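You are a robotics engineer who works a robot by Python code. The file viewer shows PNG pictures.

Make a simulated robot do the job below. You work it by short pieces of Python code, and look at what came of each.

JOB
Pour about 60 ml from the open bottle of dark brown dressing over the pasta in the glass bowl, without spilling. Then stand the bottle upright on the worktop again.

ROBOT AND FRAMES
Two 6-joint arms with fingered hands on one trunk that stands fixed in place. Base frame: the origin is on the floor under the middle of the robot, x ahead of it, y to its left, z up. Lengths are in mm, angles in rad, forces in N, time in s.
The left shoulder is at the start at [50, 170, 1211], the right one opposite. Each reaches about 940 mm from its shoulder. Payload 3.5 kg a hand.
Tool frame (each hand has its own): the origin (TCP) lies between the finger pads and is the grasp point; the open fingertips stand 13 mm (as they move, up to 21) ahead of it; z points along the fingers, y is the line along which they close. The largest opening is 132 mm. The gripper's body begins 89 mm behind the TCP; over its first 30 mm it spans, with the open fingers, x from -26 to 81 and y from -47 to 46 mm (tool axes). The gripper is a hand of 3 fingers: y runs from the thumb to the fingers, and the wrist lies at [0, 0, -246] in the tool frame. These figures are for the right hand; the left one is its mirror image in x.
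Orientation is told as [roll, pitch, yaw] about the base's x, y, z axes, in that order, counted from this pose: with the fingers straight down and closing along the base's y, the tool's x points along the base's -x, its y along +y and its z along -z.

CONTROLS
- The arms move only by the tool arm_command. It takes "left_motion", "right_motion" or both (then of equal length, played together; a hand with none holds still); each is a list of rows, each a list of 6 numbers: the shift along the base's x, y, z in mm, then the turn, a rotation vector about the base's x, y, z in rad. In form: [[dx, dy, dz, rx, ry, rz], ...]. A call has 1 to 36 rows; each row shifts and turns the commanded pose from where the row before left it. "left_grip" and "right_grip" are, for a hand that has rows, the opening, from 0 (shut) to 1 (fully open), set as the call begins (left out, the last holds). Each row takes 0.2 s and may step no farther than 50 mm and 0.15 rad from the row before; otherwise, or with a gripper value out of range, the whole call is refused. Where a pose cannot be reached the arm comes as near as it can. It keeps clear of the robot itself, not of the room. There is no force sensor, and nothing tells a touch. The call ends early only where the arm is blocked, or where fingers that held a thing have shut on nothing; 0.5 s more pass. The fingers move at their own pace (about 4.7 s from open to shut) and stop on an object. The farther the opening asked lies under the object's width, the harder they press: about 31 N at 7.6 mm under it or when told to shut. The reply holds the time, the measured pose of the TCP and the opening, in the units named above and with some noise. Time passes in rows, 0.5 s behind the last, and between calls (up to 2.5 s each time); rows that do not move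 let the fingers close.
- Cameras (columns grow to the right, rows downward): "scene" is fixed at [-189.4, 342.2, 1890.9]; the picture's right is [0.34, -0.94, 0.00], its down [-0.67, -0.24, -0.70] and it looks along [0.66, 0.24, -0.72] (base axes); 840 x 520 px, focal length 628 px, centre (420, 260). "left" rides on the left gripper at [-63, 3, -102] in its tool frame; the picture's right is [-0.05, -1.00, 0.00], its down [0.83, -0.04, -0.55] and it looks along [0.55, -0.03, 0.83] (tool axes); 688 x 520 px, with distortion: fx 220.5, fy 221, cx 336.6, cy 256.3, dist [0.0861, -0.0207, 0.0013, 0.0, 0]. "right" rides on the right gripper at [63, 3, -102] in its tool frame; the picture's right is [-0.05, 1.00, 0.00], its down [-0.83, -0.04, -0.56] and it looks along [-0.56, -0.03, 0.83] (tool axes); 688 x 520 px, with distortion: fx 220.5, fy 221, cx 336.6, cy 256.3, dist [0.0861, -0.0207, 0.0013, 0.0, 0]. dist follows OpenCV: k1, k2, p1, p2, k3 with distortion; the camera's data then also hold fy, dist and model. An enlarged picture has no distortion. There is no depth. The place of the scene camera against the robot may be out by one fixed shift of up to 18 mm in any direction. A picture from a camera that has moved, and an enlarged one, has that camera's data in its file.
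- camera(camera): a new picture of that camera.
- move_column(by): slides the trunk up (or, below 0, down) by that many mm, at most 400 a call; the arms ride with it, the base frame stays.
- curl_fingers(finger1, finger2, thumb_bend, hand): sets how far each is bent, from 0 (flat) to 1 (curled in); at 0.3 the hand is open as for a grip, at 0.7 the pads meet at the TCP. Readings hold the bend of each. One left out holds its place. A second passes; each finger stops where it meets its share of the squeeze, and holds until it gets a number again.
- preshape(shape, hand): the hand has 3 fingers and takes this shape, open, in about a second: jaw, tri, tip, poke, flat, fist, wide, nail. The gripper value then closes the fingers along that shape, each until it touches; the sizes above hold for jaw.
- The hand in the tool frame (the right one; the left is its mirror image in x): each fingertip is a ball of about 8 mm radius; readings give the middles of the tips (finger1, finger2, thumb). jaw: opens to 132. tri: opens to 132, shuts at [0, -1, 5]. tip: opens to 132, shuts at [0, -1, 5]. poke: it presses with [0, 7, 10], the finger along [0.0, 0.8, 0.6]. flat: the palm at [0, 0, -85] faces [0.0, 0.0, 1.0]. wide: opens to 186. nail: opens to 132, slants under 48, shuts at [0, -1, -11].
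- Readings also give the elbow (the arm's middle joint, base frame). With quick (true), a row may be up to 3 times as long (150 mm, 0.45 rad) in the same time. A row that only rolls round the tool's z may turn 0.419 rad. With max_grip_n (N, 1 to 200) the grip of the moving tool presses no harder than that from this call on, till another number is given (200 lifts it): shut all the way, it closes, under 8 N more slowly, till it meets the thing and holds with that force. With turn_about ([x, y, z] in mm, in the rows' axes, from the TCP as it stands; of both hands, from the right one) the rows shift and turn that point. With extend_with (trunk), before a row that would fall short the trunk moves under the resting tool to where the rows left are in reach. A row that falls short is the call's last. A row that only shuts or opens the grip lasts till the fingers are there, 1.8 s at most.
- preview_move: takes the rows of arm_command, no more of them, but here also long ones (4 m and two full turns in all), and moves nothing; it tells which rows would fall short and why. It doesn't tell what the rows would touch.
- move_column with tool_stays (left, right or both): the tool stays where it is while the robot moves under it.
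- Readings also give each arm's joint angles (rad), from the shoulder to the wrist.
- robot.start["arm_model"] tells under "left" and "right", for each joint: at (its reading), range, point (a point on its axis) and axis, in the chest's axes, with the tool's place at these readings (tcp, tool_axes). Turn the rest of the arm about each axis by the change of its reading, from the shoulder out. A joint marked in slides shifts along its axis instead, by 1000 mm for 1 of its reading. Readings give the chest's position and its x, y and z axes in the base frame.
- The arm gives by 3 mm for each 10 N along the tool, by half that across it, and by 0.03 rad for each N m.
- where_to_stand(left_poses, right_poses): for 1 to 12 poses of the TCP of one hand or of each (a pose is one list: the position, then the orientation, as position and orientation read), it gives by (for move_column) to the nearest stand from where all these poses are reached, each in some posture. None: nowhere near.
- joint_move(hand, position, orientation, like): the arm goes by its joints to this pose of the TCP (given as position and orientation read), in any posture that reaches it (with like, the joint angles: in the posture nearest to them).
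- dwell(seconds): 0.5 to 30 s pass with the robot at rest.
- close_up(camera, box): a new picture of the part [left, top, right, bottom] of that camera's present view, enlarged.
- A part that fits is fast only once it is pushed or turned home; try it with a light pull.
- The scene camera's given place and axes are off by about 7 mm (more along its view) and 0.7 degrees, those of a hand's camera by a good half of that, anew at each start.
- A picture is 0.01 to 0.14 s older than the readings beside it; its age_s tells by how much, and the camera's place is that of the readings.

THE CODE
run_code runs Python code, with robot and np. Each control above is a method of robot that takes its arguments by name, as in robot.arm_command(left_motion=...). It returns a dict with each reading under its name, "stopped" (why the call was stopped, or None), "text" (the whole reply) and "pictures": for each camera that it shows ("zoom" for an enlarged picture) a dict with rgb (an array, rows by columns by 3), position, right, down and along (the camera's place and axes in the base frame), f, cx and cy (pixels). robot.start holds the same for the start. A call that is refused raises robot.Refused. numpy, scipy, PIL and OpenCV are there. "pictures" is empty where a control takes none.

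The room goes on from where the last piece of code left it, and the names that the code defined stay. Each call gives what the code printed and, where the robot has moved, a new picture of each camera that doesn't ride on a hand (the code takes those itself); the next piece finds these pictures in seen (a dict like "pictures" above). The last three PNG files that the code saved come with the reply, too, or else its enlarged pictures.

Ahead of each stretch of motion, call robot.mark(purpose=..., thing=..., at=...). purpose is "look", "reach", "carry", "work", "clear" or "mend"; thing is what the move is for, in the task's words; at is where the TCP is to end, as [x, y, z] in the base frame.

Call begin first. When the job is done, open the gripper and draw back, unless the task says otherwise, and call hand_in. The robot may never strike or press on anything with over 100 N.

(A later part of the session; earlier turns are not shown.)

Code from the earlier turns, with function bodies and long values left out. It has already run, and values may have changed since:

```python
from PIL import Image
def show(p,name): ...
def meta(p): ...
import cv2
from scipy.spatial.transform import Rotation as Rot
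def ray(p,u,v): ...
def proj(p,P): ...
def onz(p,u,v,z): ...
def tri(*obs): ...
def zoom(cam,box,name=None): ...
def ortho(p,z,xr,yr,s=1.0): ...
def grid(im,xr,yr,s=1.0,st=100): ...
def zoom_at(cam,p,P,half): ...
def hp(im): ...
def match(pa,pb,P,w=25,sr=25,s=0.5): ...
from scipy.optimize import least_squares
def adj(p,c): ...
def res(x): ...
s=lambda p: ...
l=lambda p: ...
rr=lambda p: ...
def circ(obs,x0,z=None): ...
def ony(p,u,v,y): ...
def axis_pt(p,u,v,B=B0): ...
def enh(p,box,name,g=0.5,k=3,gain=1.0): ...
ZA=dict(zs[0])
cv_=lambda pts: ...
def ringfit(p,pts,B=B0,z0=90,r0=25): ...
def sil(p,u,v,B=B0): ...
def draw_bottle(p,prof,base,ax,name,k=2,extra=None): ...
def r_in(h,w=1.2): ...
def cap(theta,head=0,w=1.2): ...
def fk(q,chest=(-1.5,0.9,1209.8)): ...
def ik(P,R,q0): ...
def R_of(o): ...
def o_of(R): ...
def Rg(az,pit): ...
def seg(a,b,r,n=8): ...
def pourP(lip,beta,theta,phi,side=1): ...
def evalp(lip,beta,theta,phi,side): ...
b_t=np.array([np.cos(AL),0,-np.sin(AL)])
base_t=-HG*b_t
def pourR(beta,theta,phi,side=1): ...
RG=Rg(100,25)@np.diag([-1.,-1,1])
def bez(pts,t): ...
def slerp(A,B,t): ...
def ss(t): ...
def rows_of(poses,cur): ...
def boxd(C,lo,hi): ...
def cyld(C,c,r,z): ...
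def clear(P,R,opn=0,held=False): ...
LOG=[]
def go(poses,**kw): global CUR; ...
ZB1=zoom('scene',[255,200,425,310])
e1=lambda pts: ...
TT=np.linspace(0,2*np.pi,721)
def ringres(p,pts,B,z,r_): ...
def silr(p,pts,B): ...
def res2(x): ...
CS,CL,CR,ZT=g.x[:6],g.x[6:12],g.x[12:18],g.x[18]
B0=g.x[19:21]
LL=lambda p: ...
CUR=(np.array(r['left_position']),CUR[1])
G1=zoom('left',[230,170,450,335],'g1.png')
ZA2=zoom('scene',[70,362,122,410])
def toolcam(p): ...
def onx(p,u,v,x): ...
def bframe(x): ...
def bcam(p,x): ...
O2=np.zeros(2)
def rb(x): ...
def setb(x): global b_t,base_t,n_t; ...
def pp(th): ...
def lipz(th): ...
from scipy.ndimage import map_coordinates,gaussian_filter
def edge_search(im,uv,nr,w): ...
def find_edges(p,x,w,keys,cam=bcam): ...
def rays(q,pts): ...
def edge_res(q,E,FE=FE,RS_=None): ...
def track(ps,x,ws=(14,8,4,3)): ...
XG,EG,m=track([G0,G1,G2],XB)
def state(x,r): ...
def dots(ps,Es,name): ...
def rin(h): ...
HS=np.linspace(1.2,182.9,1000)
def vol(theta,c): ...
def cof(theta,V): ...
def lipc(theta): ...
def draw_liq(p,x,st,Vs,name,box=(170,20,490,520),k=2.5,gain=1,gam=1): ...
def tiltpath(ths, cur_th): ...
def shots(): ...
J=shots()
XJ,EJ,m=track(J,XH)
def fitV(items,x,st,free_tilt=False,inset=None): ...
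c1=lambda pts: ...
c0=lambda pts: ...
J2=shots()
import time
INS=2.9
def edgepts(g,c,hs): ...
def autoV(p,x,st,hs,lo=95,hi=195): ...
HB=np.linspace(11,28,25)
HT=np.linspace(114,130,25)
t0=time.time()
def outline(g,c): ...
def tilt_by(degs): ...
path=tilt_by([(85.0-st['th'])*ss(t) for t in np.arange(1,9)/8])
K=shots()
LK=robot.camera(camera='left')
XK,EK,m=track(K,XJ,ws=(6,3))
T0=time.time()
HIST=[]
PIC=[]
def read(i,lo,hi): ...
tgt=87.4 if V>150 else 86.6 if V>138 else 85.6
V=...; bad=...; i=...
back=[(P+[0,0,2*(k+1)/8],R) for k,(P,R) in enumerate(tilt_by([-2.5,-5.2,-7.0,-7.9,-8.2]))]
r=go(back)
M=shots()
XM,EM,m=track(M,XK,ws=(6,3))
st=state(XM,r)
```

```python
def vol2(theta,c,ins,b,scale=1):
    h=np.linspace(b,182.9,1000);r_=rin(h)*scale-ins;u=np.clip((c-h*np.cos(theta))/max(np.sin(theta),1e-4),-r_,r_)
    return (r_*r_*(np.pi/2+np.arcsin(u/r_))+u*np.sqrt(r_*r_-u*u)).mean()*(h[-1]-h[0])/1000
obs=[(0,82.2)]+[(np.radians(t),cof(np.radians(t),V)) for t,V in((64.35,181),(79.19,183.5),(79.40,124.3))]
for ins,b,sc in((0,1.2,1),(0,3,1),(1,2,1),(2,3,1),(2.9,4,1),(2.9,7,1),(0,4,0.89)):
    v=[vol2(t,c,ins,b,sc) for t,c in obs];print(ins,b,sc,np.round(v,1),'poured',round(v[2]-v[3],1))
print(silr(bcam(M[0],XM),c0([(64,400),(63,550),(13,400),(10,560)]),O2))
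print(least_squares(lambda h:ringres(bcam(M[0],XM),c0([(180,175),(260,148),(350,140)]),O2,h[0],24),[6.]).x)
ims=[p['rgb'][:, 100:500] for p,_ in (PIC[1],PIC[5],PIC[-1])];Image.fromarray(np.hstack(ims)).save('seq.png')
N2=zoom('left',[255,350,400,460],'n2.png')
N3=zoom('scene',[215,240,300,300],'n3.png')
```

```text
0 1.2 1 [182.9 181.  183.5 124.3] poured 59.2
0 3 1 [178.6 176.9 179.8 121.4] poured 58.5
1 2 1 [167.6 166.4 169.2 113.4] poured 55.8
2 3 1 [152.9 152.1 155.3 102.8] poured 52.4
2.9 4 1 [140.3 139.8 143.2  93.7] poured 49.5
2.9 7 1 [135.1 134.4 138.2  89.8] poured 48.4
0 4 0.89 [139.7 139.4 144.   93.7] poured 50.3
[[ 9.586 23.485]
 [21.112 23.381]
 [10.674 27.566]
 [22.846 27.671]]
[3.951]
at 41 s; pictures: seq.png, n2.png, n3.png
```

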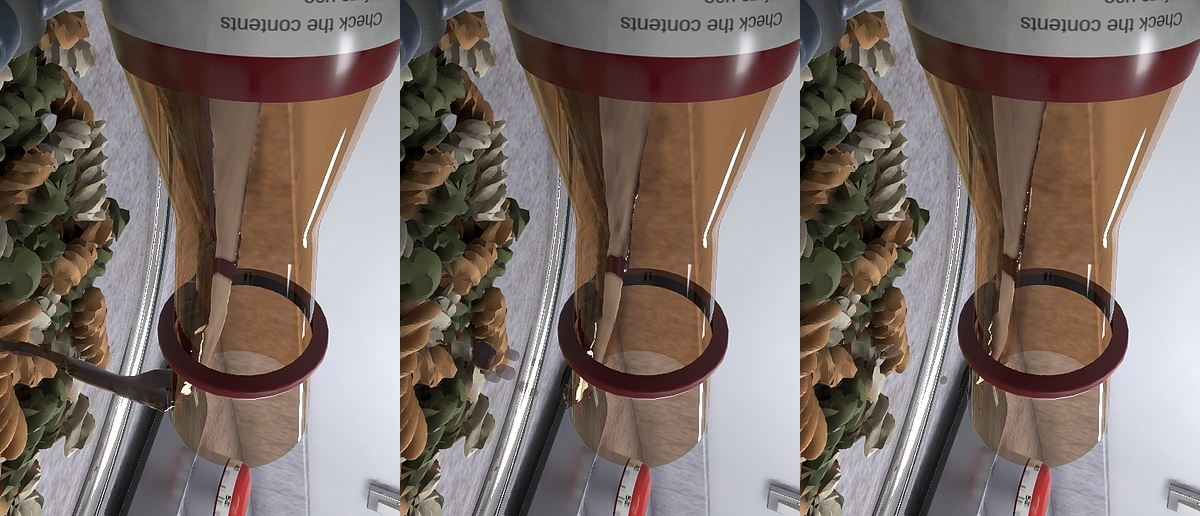

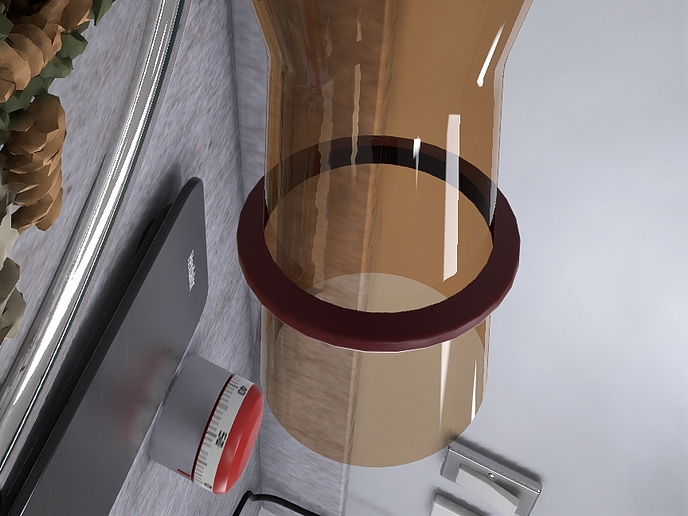

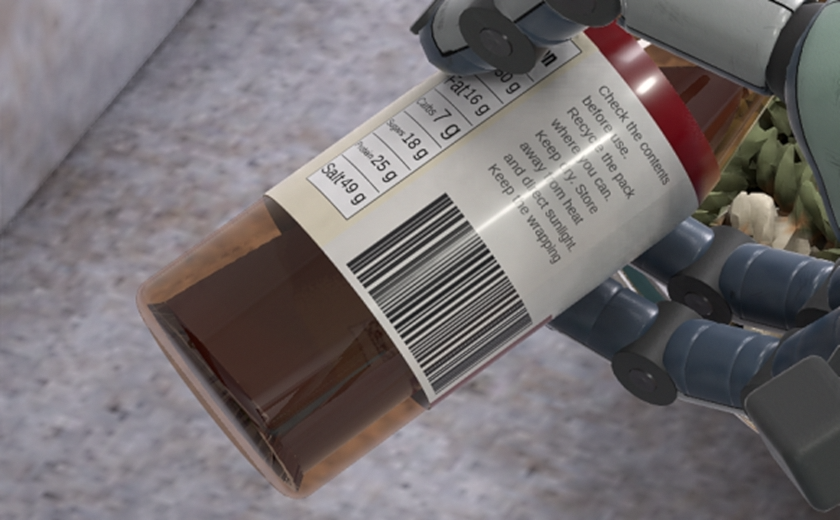

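```python
stG=state(XG,LOG[2]);Rm=R_of(LOG[2]['left_orientation']);bG=Rm@bframe(XG)[1][:,2]
cc=least_squares(lambda y:ringres(s(ZA2),cv_([(232,625),(275,470),(400,342),(560,262),(945,440),(895,590),(700,760),(480,821),(320,790)]),y,ZT+111,25.0),B0).x;print(cc,(stG['base']+111*bG))
def oncyl(p,u,v,B,R_,far=True):
    o,d=ray(p,u,v);a=d[:2]@d[:2];b=(o[:2]-B)@d[:2];c=(o[:2]-B)@(o[:2]-B)-R_*R_;t=(-b+(1 if far else -1)*np.sqrt(b*b-a*c))/a;return o+t*d
pts=np.array([oncyl(s(ZA2),*q,cc,28.0) for q in cv_([(675,322),(690,296),(730,289),(790,312),(828,345),(810,366),(765,373),(705,358)])]);print(pts,pts.mean(0),np.linalg.norm(pts-pts.mean(0),axis=1))
for t in LOG[2]['left_fingertips']:
    w=np.array(LOG[2]['left_position'])+Rm@np.array(t);print(w,np.linalg.norm(w[:2]-cc))
im=cv2.resize(G1['rgb'],None,fx=2,fy=2,interpolation=cv2.INTER_CUBIC);q=toolcam(G1)
for t in LOG[2]['left_fingertips']:
    uv=proj(q,t)[0];cv2.circle(im,tuple((uv*2).astype(int)),int(2*8.3*q['f']/((np.array(t)-q['position'])@q['along'])),(0,255,0),1)
Image.fromarray(im).save('f1.png')
def prof_overlay(p,x,name,box,k,insets=(0,3.3),gain=2.0):
    im=(np.clip(p['rgb'][box[1]:box[3],box[0]:box[2]]/255*gain,0,1)*255).astype(np.uint8);im=cv2.resize(im,None,fx=k,fy=k,interpolation=cv2.INTER_CUBIC);raw=im.copy();q=bcam(p,x)
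    for ins,col in zip(insets,[(0,255,0),(0,255,255)]):
        m=np.zeros(im.shape[:2],np.uint8)
        for h in np.arange(2,183,1.):
            r_=rin(h)-ins;uv=(proj(q,np.c_[r_*np.cos(TT[::6]),r_*np.sin(TT[::6]),np.full(TT[::6].size,h)])-box[:2]+.5)*k-.5;cv2.fillPoly(m,[uv.round().astype(np.int32)],255)
        cv2.drawContours(im,cv2.findContours(m,0,1)[0],-1,col,1)
    Image.fromarray(np.hstack([raw,im])).save(name)
prof_overlay(PIC[1][0],XK,'f2.png',(200,60,400,430),3.2)
```

```text
[ 153.943 1020.183] [ 155.098 1019.457 1027.846]
[[ 176.217 1037.15  1013.683]
 [ 177.371 1035.517 1016.403]
 [ 178.856 1032.964 1016.596]
 [ 180.176 1029.973 1013.23 ]
 [ 180.612 1028.714 1008.834]
 [ 179.79  1030.951 1005.974]
 [ 178.259 1034.065 1005.545]
 [ 176.475 1036.805 1008.652]] [ 178.469 1033.267 1011.115] [5.172 5.851 5.503 4.271 5.525 5.791 5.631 4.75 ]
[ 185.732 1026.307  984.744] 32.37320973631151
[ 184.58  1035.184 1005.841] 34.11253546781817
[ 122.617 1018.011  995.049] 31.400985603941564
at 41 s; pictures: f1.png, f2.png
```

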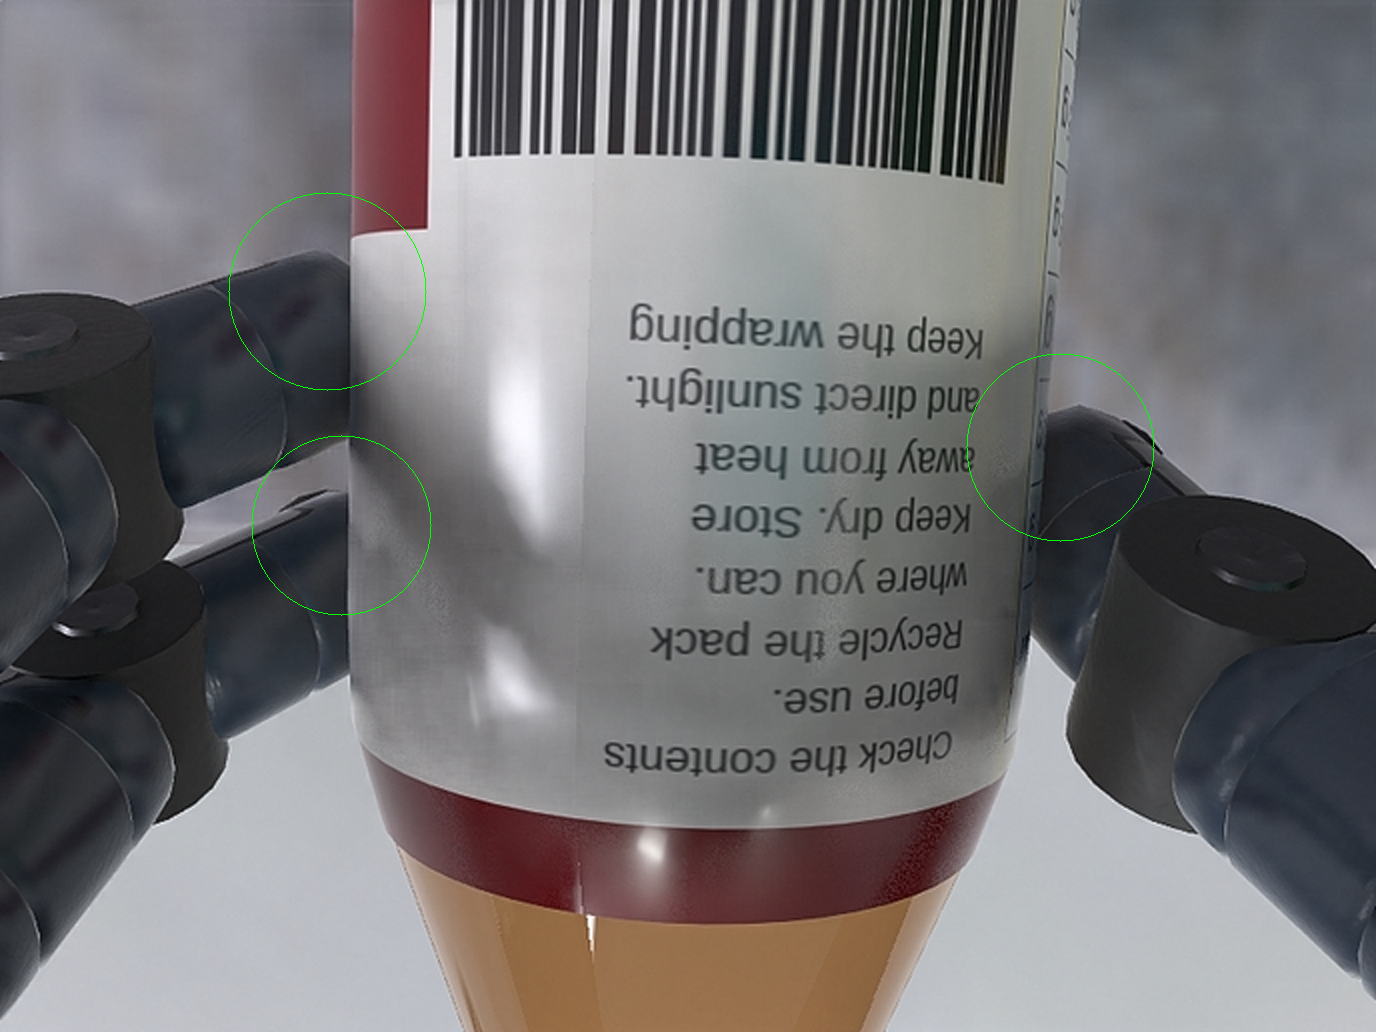

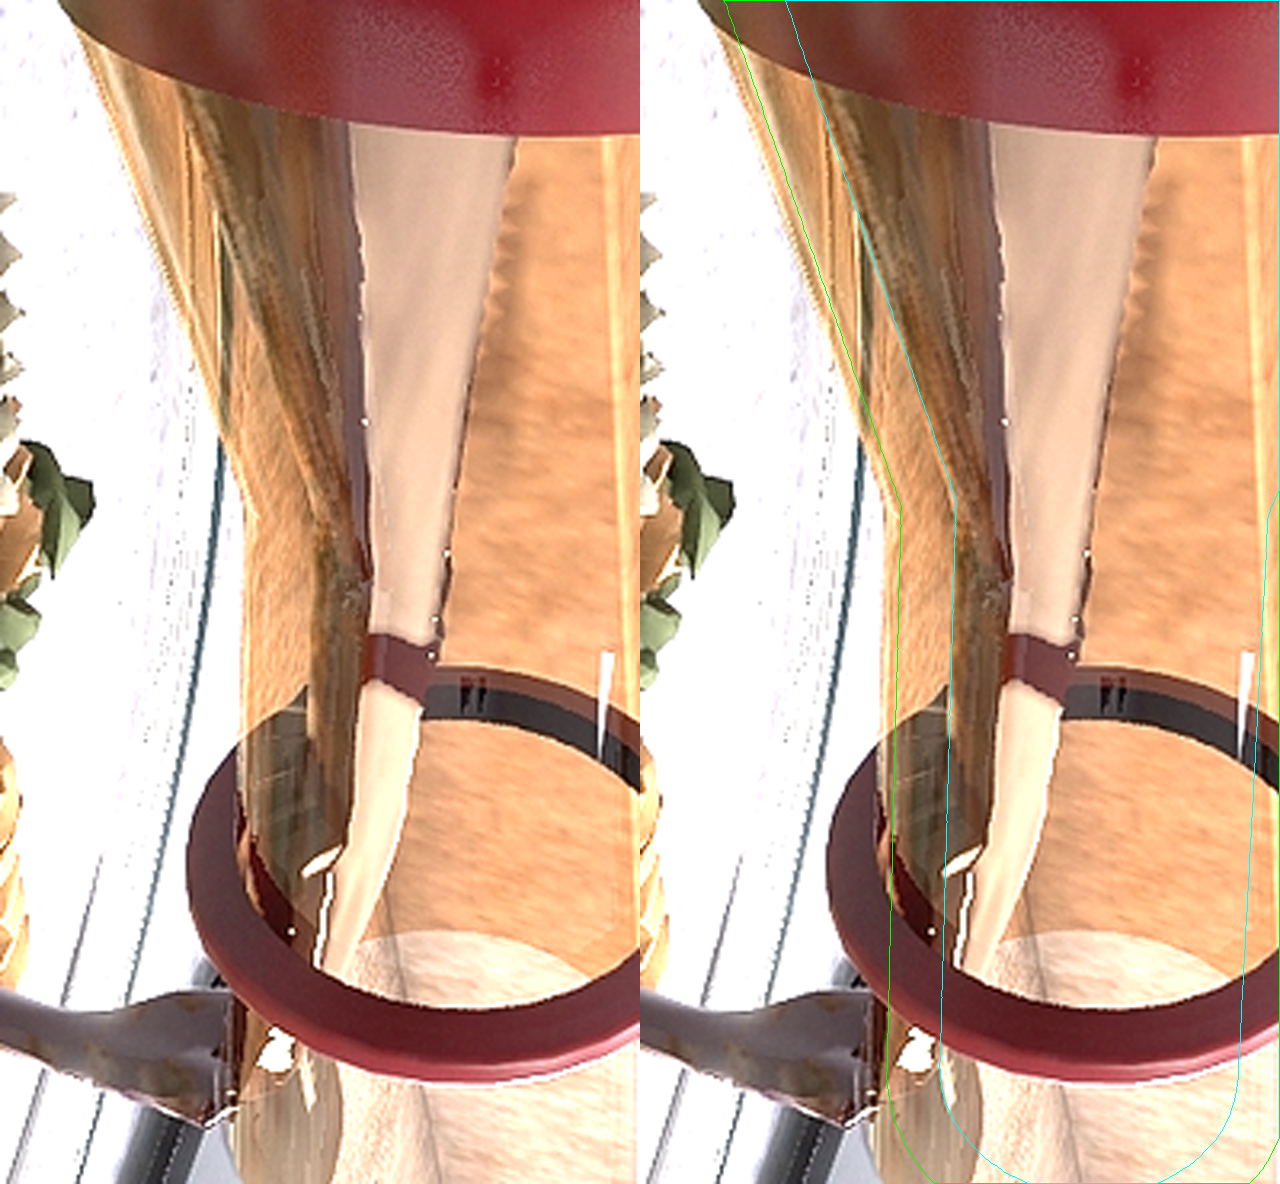

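```python
setb(XM);XK=XM;T0=time.time();HIST=[];PIC=[]
robot.mark(purpose='work',thing='pour dressing over the pasta in the glass bowl',at=[float(x) for x in CUR[0]])
path=tilt_by([(88.35-st['th'])*ss(t) for t in np.arange(1,9)/8]);print([clear(P,R,held=True)['glass'] for P,R in path])
r=go(path);st=state(XK,r)
V=126;i=-1;bad=0
while i<9 and bad<2:
    i+=1
    v,sc=read(i,V-10,V+7)
    if sc>10: V=v-(0.8 if i%2 else 0);bad=0
    else: bad+=1
    if V<=120.4 and i>0: break
r=go(tilt_by([-2.7,-5.7,-7.7,-8.7,-9.0]))
for h in HIST:print(h)
M=shots();XM,EM,m=track(M,XK,ws=(6,3));st=state(XM,r);print(XM,m,st)
print(autoV(M[0],XM,st,HB,100,135));M0=zoom('left',[235,0,455,165]);print(autoV(M0,XM,st,HB,100,135))
draw_liq(M[2],XM,st,[117],'q1.png',box=(190,50,490,520),k=2.3)
draw_liq(M0,XM,st,[117],'q0.png',box=(160,40,560,440),k=1.8,gain=1.5)
Image.fromarray(np.hstack([p['rgb'][:,100:500] for p,_ in PIC[::2][:3]])).save('seq.png')
```

```text
[16, 15, 14, 13, 12, 11, 11, 11]
t 43.1 stopped None pos [472.7, 868.0, 1064.7] err [ 0.169  0.851 -0.075] [-0.002 -0.     0.   ] open 47.5 q [0.831, 1.454, 0.0, 0.208, -1.267, -0.731, -1.848] chest [-1.3, 1.2, 1209.8]
t 47.4 stopped None pos [474.0, 867.5, 1065.3] err [1.469 0.351 0.525] [-0.006  0.     0.002] open 47.5 q [0.85, 1.478, 0.0, 0.202, -1.112, -0.698, -1.854] chest [-1.3, 1.2, 1209.8]
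(13.79, 0, 126.1, 39.1, 88.39)
(19.45, 1, 123.8, 31.3, 88.39)
(25.11, 0, 121.39999999999999, 39.8, 88.39)
(30.5, 1, 120.7, 35.9, 88.39)
[-72.665  -0.431  35.034  -0.005   0.023  -0.01 ] 0.06387307108003551 {'th': np.float64(79.34323493246333), 'az': np.float64(-27.515242728923074), 'base': array([ 403.296,  903.956, 1051.891]), 'lip': array([ 564.843,  819.806, 1072.938]), 'g': array([ 0.31 , -0.933,  0.185])}
(np.float64(116.7), np.float64(28.8))
(np.float64(116.7), np.float64(28.3))
at 48 s; pictures: scene, q1.png, q0.png, seq.png
```

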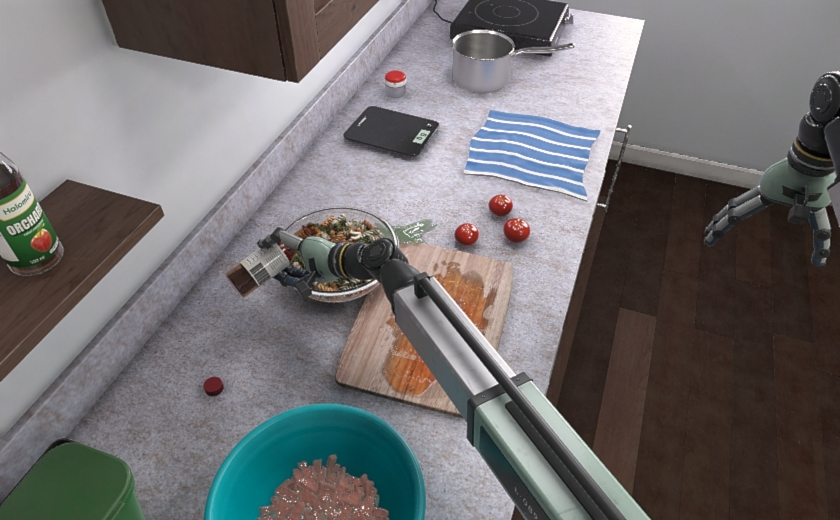

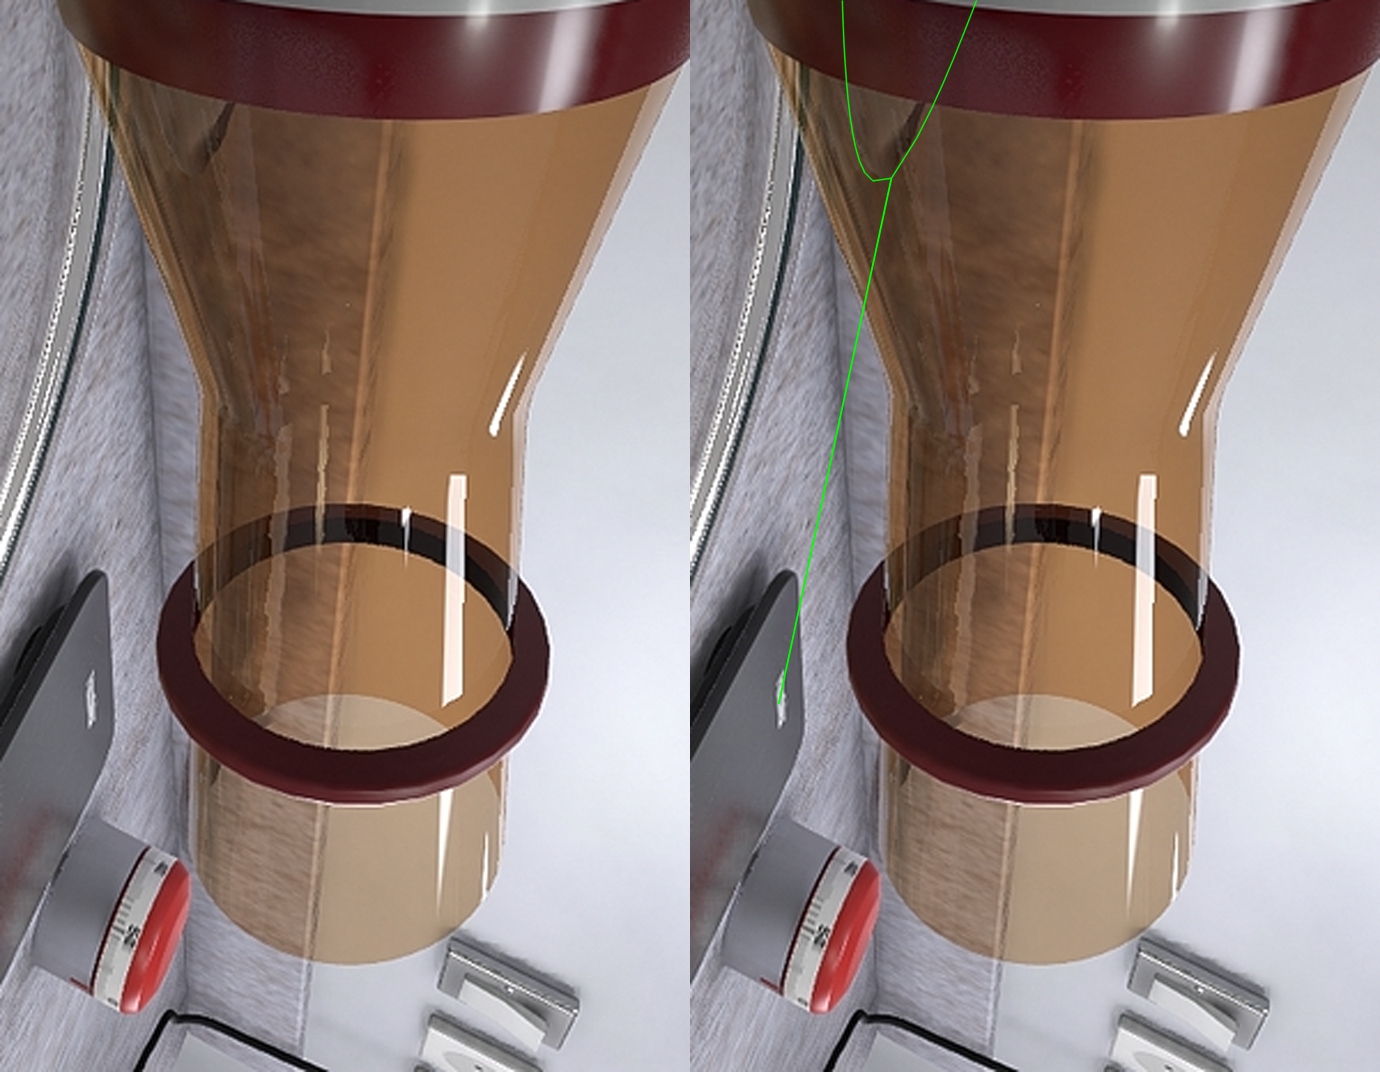

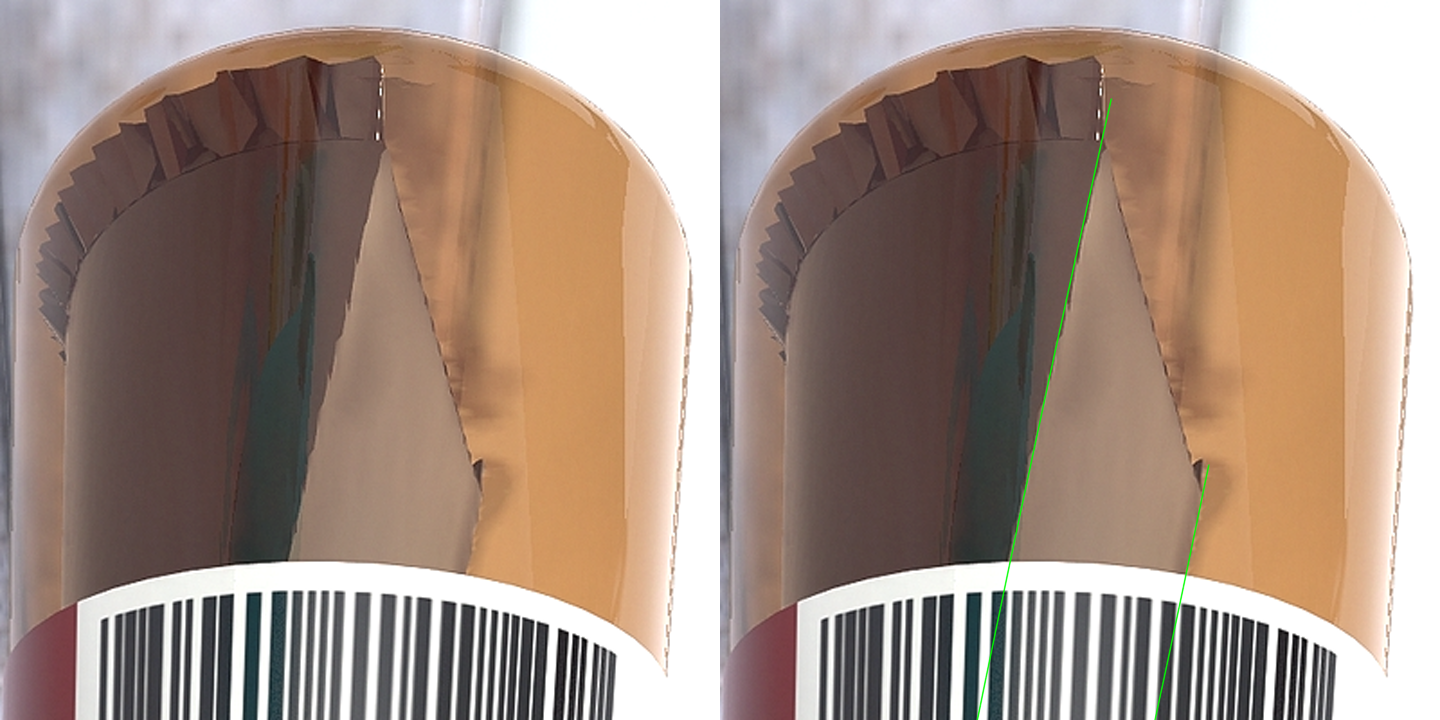

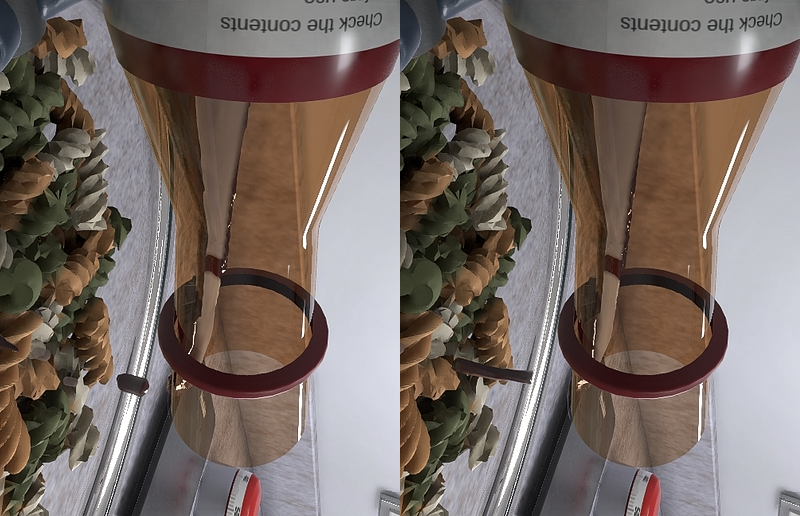

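```python
setb(XM)
def upright(R):
    b=R@b_t;a=np.cross(b,[0,0,1.]);return Rot.from_rotvec(a/np.linalg.norm(a)*np.arcsin(np.linalg.norm(a))).as_matrix()@R
RP=upright(RG);PP=np.r_[B0-[0,2],916.8]-RP@base_t;PA=PP+[0,0,8]
N=26;path=[(bez([CUR[0],CUR[0]+[-25,6,12],[270,905,1095],PA+[0,-8,70],PA],ss(t)),slerp(CUR[1],RP,ss(t/0.82))) for t in np.arange(1,N+1)/N]
q=np.array(r['left_joint angles']);cl=[clear(P,R,held=True) for P,R in path];print({k:min(c[k] for c in cl) for k in cl[0]})
rows=rows_of(path,CUR);print(np.linalg.norm(np.array(rows)[:,:3],axis=1).max(),np.linalg.norm(np.array(rows)[:,3:],axis=1).max())
pv=robot.preview_move(left_motion=rows)['text'];print(pv)
assert 'every row is in reach' in pv and min(c['glass'] for c in cl)>=12
robot.mark(purpose='carry',thing='open bottle of dark brown dressing',at=[float(x) for x in PP])
r=go(path)
U=shots();XU,EU,m=track(U,XM,ws=(10,6,3));stU=state(XU,r);print(XU,m,stU)
show(U[0],'u0.png')
ZB2=zoom('scene',[255,200,425,310],'zb2.png')
ZA3=zoom('scene',[70,362,122,410]);enh(ZA3,(100,0,740,520),'e0.png',g=0.7,k=2,gain=3);
```

```text
{'top': 8, 'teal': 44, 'glass': 16, 'bin': 50, 'shelf': 94, 'wall': 35, 'cab': 257}
28.862154983937252 0.11574361027589046
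every row is in reach
left fingertips at the last pose, as now bent (base frame): [[186.0, 1024.0, 992.0], [184.0, 1034.0, 1014.0], [122.0, 1017.0, 1004.0]]
t 53.4 stopped None pos [155.4, 1019.6, 1004.8] err [-0.568 -0.368 -0.656] [-0.004  0.002 -0.005] open 47.5 q [1.344, 1.426, 0.0, 0.234, -0.831, -0.497, -0.634] chest [1.4, 1.0, 1208.8]
[-72.866  -0.477  34.727  -0.005   0.019  -0.01 ] 0.07929784608045187 {'th': np.float64(0.45827579902925464), 'az': np.float64(76.92445239982933), 'base': array([ 154.073, 1017.91 ,  924.109]), 'lip': array([ 157.345, 1031.998, 1106.899]), 'g': array([ 0.007, -0.003,  1.   ])}
at 53 s; pictures: scene, u0.png, zb2.png, e0.png
```

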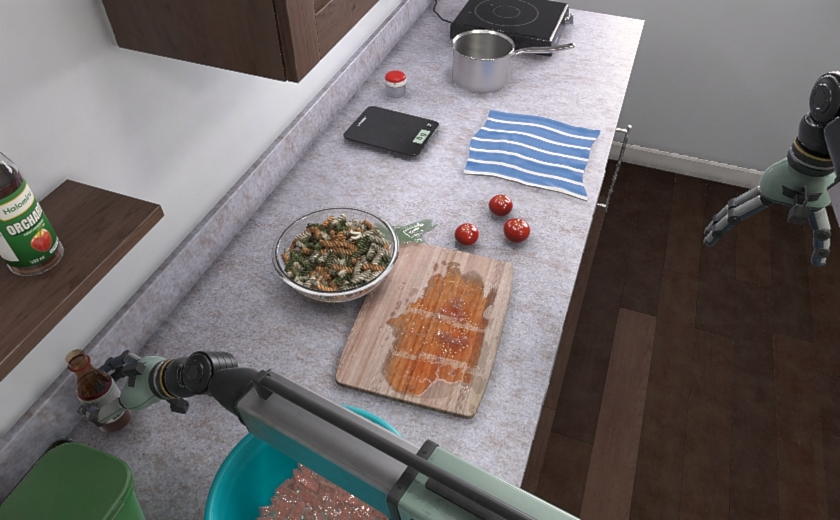

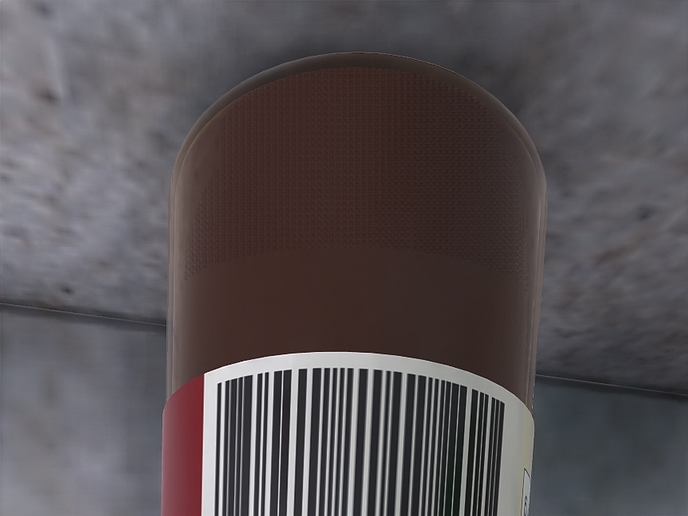

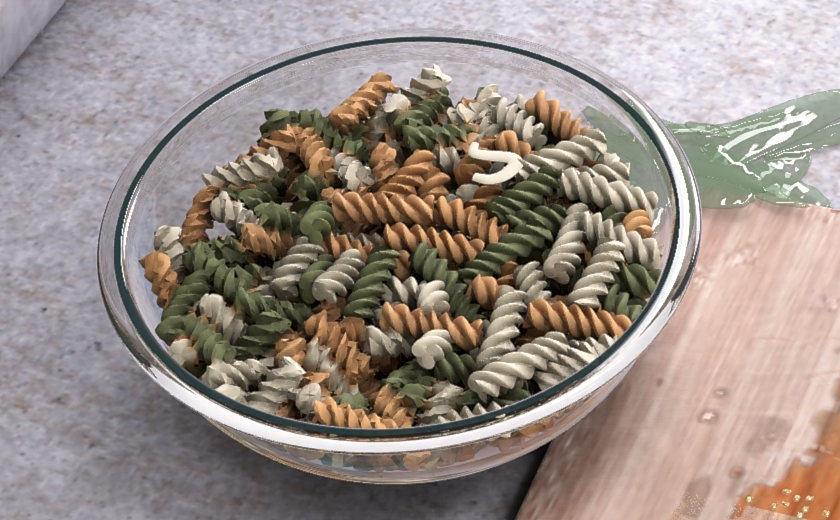

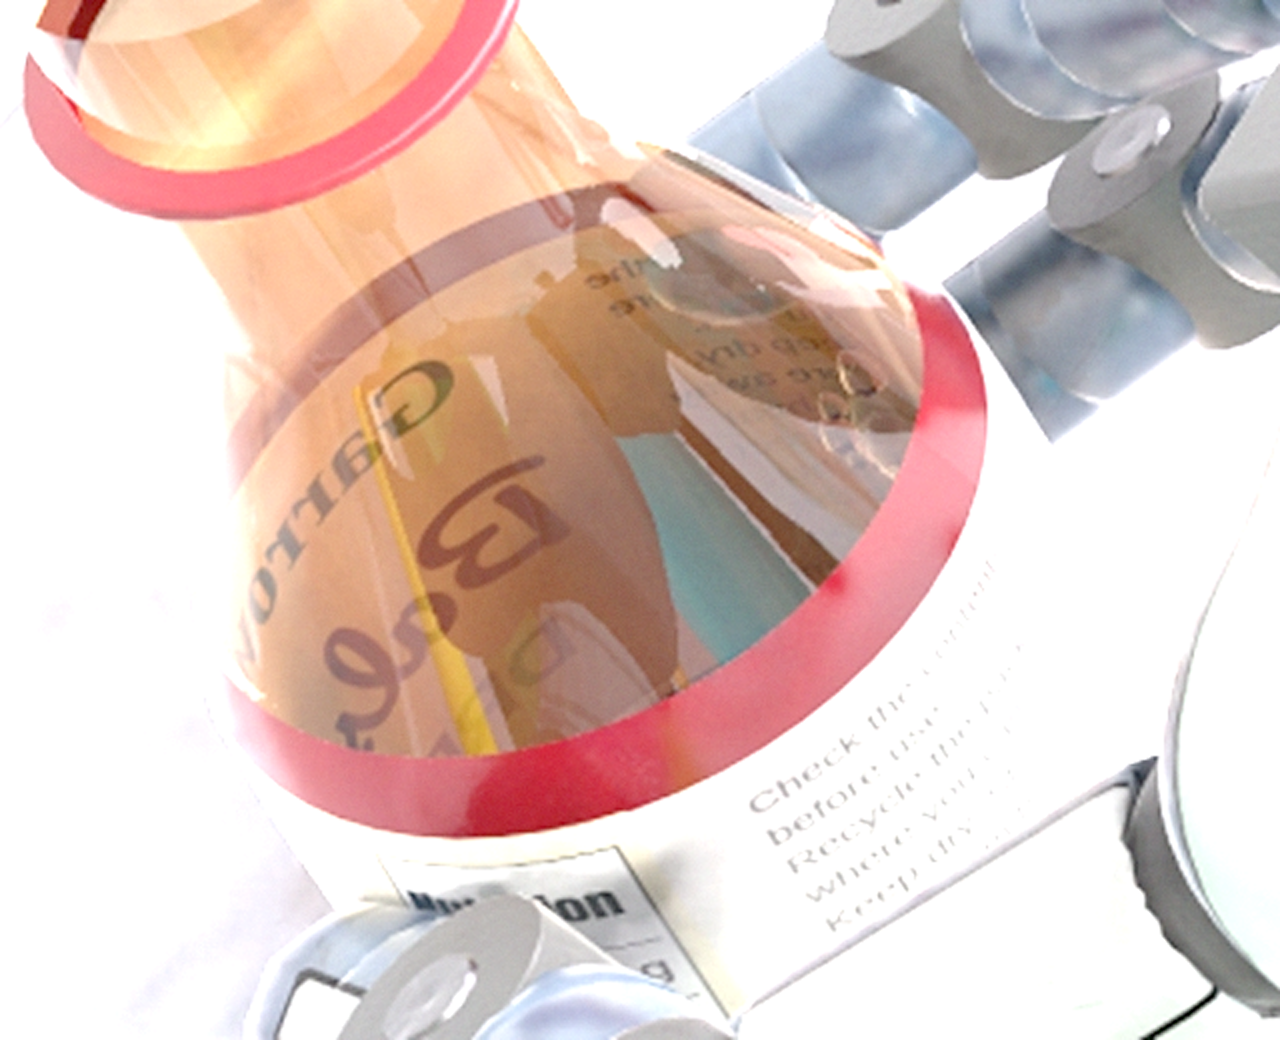

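```python
setb(XU)
bw=R_of(r['left_orientation'])@b_t;dR=Rot.from_rotvec(np.cross(bw,[0,0,1.])).as_matrix()
P0,R0c=CUR;dz=stU['base'][2]-916.0
robot.mark(purpose='carry',thing='open bottle of dark brown dressing',at=[float(x) for x in P0-[0,0,dz]])
r=go([(P0-np.array([0,0,dz*w]),slerp(R0c,dR@R0c,min(1,w*1.3))) for w in (0.3,0.62,0.86,1.0)])
U=shots();XU2,EU,m=track(U,XU,ws=(6,3));print(XU2,state(XU2,r))
assert state(XU2,r)['base'][2]<918
robot.mark(purpose='clear',thing='open bottle of dark brown dressing',at=[float(x) for x in CUR[0]])
r=go([CUR],left_grip=0.72)
L5=robot.camera(camera='left')['pictures']['left'];show(L5,'l1.png')
U=shots();XU3,EU,m=track(U,XU2,ws=(14,8,4,3));print(m,state(XU3,r))
zoom('scene',[40,335,220,455],'z0.png');
```

```text
t 54.5 stopped None pos [156.2, 1020.9, 996.7] err [ 0.232  0.932 -0.647] [-0.003 -0.002 -0.002] open 47.5 q [1.346, 1.412, 0.0, 0.236, -0.862, -0.48, -0.593] chest [1.4, 1.0, 1208.8]
[-72.877  -0.512  34.704  -0.004   0.019  -0.009] {'th': np.float64(0.18925002807186575), 'az': np.float64(-166.95001942157523), 'base': array([ 155.28 , 1019.895,  915.992]), 'lip': array([ 142.027, 1016.823, 1098.848]), 'g': array([-0.   ,  0.003,  1.   ])}
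t 56.2 stopped None pos [156.4, 1020.9, 996.5] err [ 0.432  0.932 -0.847] [-0.002 -0.002 -0.004] open 91.9 q [1.346, 1.412, 0.0, 0.236, -0.862, -0.48, -0.593] chest [1.4, 0.8, 1208.8]
0.08296579309780827 {'th': np.float64(0.5519192942605596), 'az': np.float64(110.03615086758737), 'base': array([ 154.455, 1020.811,  915.158]), 'lip': array([ 149.398, 1034.679, 1097.924]), 'g': array([0.009, 0.002, 1.   ])}
at 56 s; pictures: scene, l1.png, z0.png
```

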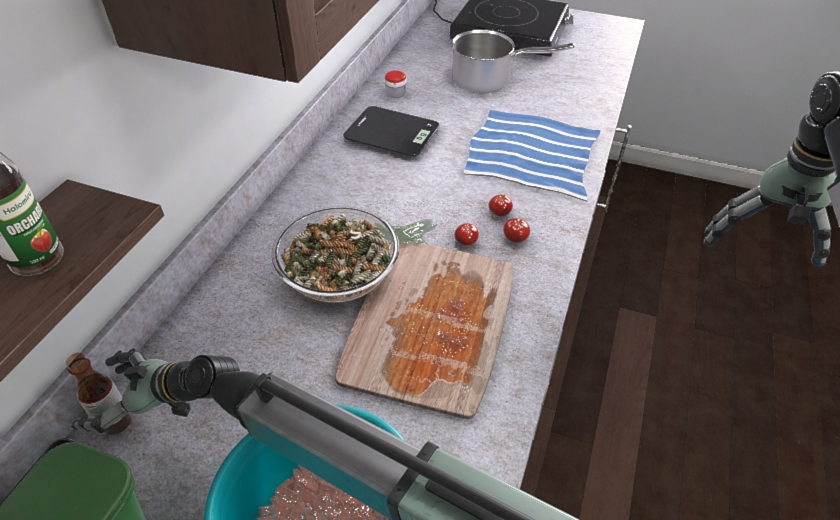

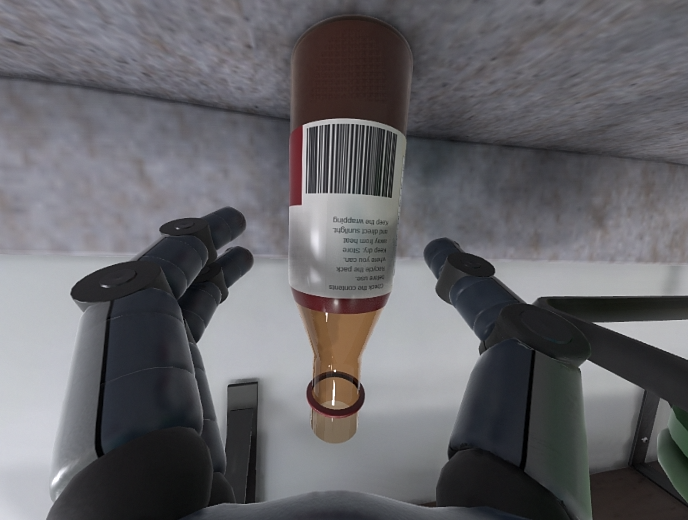

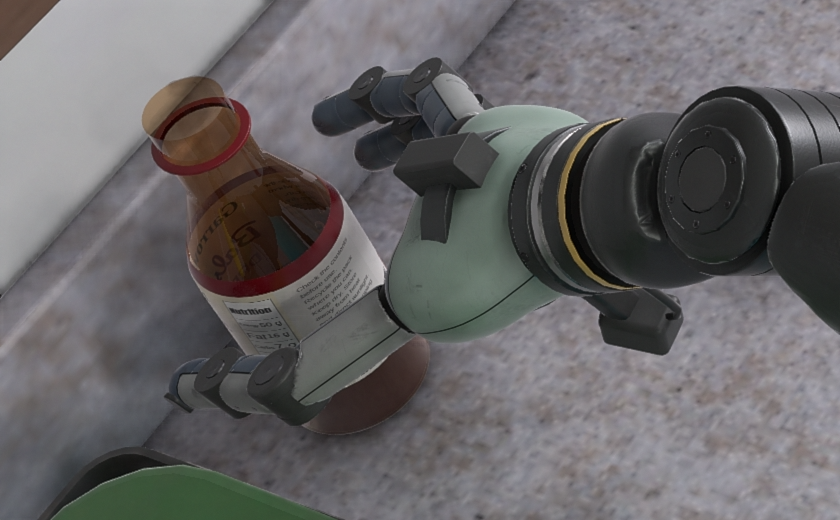

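```python
P0,R0c=CUR;PEND=P0-150*R0c[:,2]+[25,0,35]
path=[(bez([P0,P0-100*R0c[:,2],PEND],ss(t)),R0c) for t in np.arange(1,11)/10]
cl=[clear(P,R,25) for P,R in path];print({k:min(c[k] for c in cl) for k in cl[0]})
robot.mark(purpose='clear',thing='open bottle of dark brown dressing',at=[float(x) for x in PEND])
r=go(path)
ZB3=zoom('scene',[255,200,425,310])
d=np.abs(gaussian_filter(ZB3['rgb'].astype(float),(1.5,1.5,0))*ZB1['rgb'].mean()/ZB3['rgb'].mean()-gaussian_filter(ZB1['rgb'].astype(float),(1.5,1.5,0)))
Image.fromarray(np.vstack([ZB1['rgb'],ZB3['rgb'],np.clip(d*8,0,255).astype(np.uint8)])).save('diff.png')
zoom('scene',[40,200,440,450],'z0.png')
ZA4=zoom('scene',[70,362,122,410]);enh(ZA4,(100,0,740,520),'e0.png',g=0.7,k=2,gain=3);
```

```text
{'top': 50, 'teal': 37, 'glass': 200, 'bin': 32, 'shelf': 114, 'wall': 37, 'cab': 314, 'bottle': 17}
t 58.8 stopped None pos [205.4, 887.5, 1098.8] err [0.472 0.34  0.971] [-0.003 -0.001 -0.003] open 91.9 q [1.199, 1.566, 0.0, 0.115, -0.824, -0.689, -0.625] chest [1.4, 0.6, 1208.8]
at 59 s; pictures: scene, diff.png, z0.png, e0.png
```

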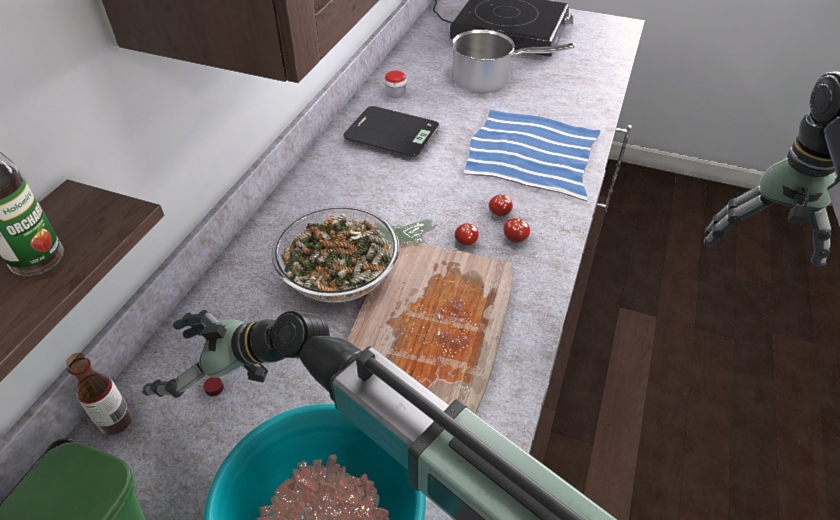

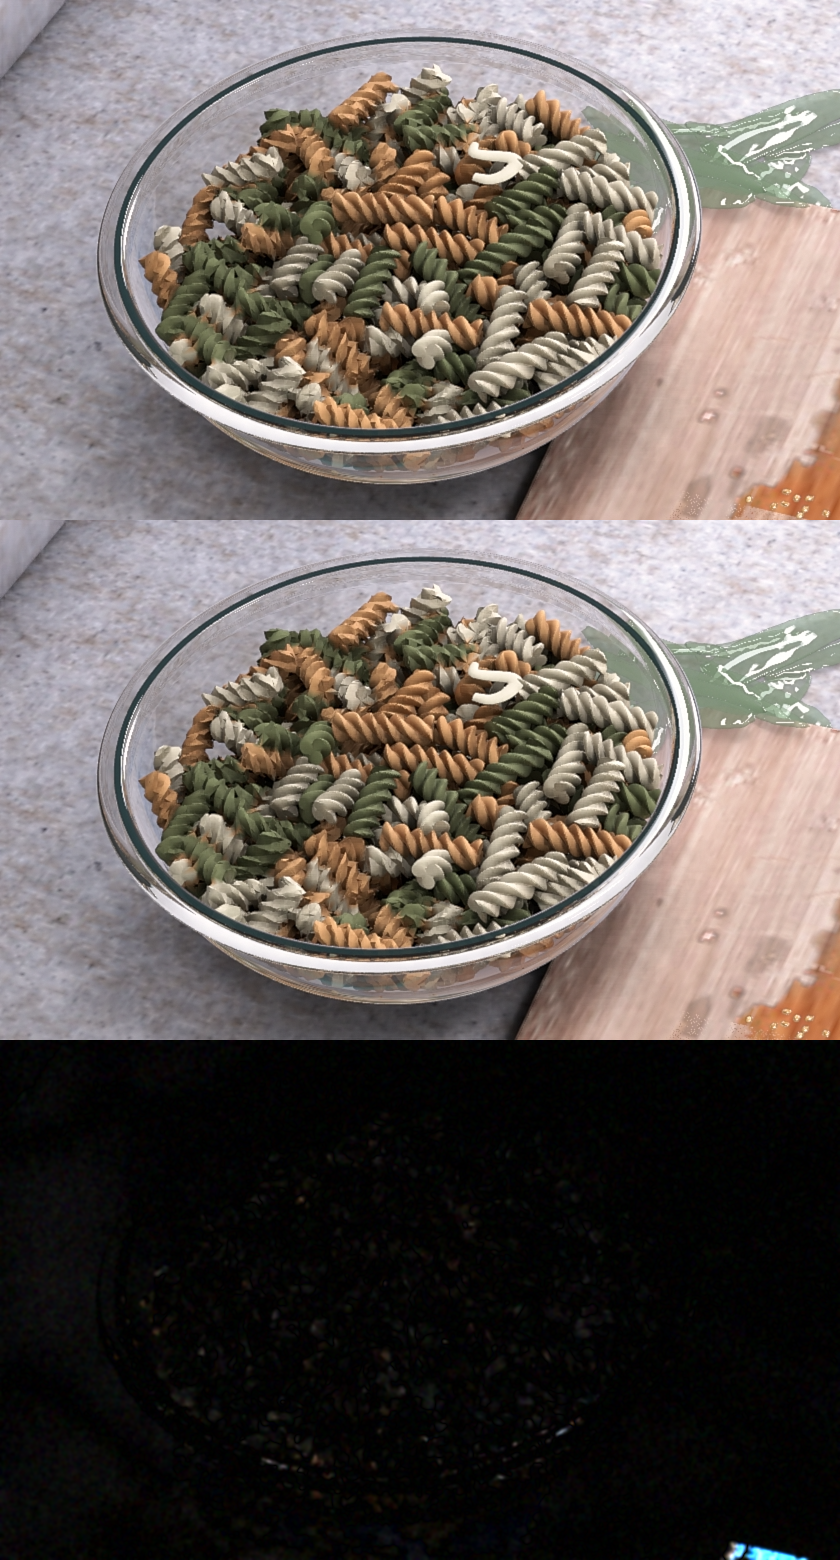

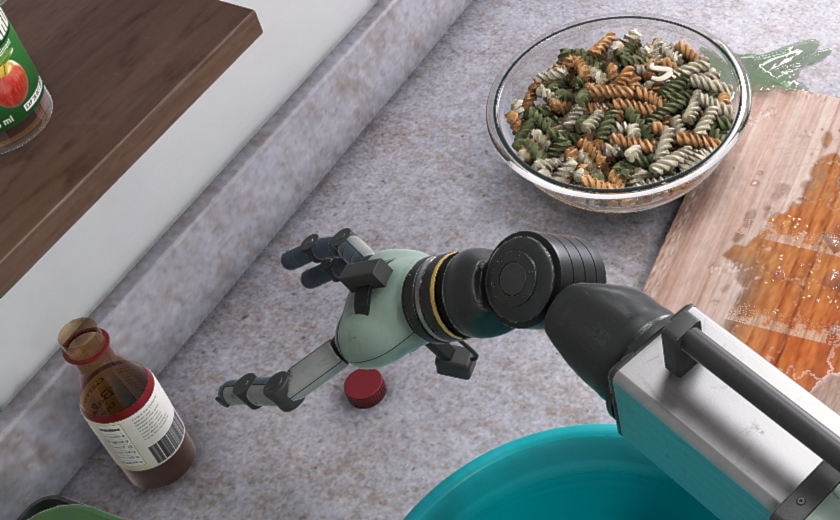

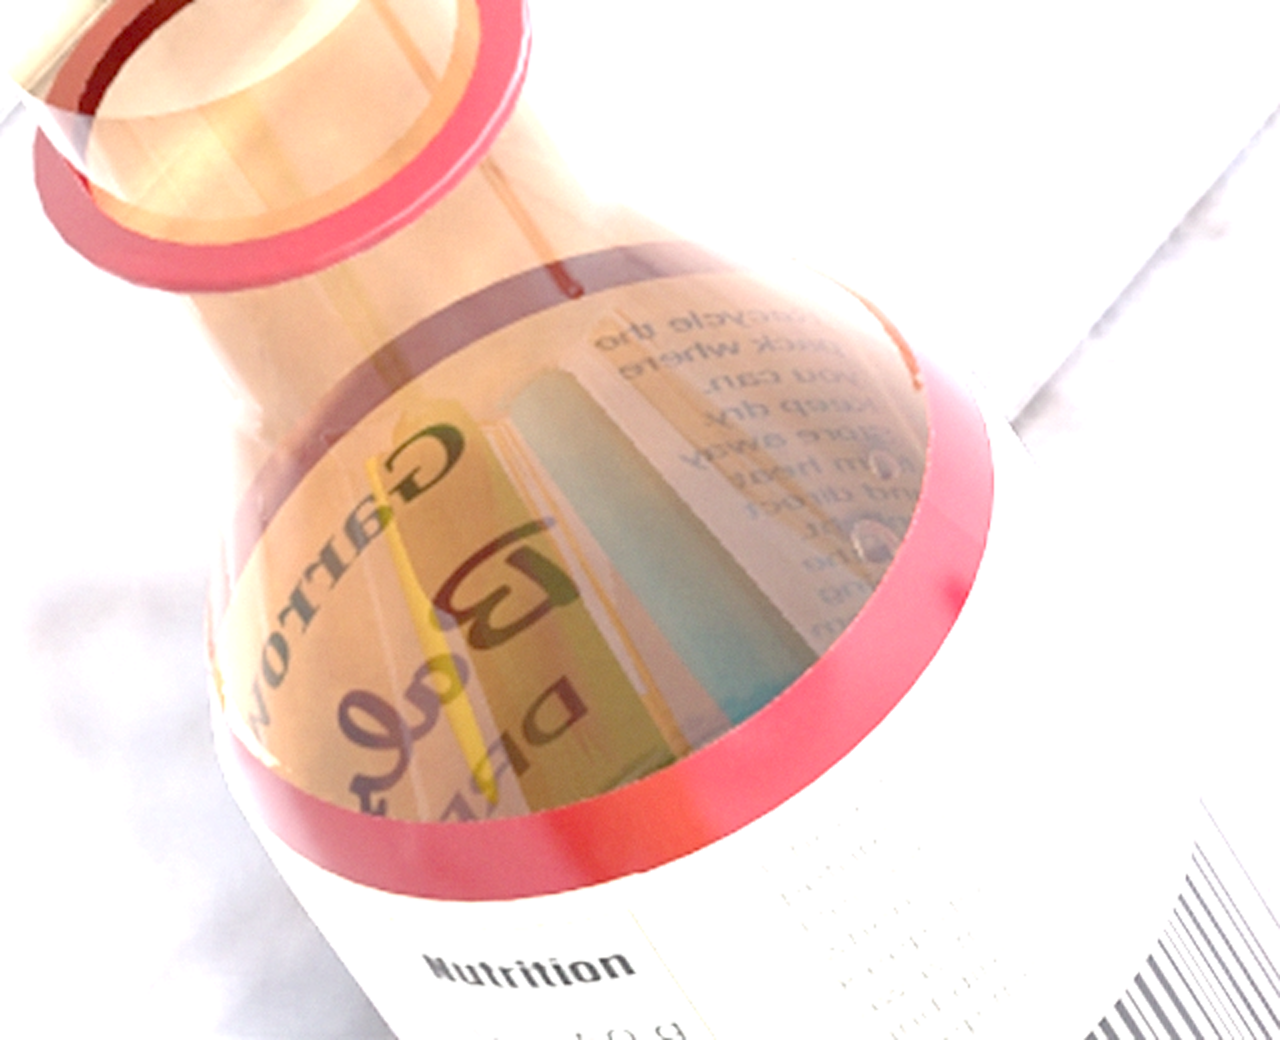

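```python
def lvl(p,ringpts,liq):
    c=least_squares(lambda y:ringres(s(p),cv_(ringpts),y,ZT+111,24.9),B0).x
    return c,[round(float(oncyl(s(p),*q,c,26.9)[2]-ZT),1) for q in cv_(liq)]
print(lvl(ZA,[(270,465),(400,335),(560,252),(942,420),(890,580),(700,745),(480,806),(320,775)],[(460,572),(540,512),(650,460)]))
print(lvl(ZA4,[(255,480),(385,350),(545,265),(928,435),(876,595),(686,760),(465,821),(305,790)],[(600,790),(660,753),(740,712)]))
```

```text
(array([ 154.638, 1021.087]), [83.8, 83.4, 82.6])
(array([ 153.268, 1021.22 ]), [53.9, 52.8, 51.9])
at 59 s; pictures: none, as the robot has not moved
```

Request:
hand_in()

```text
Handed in.
```

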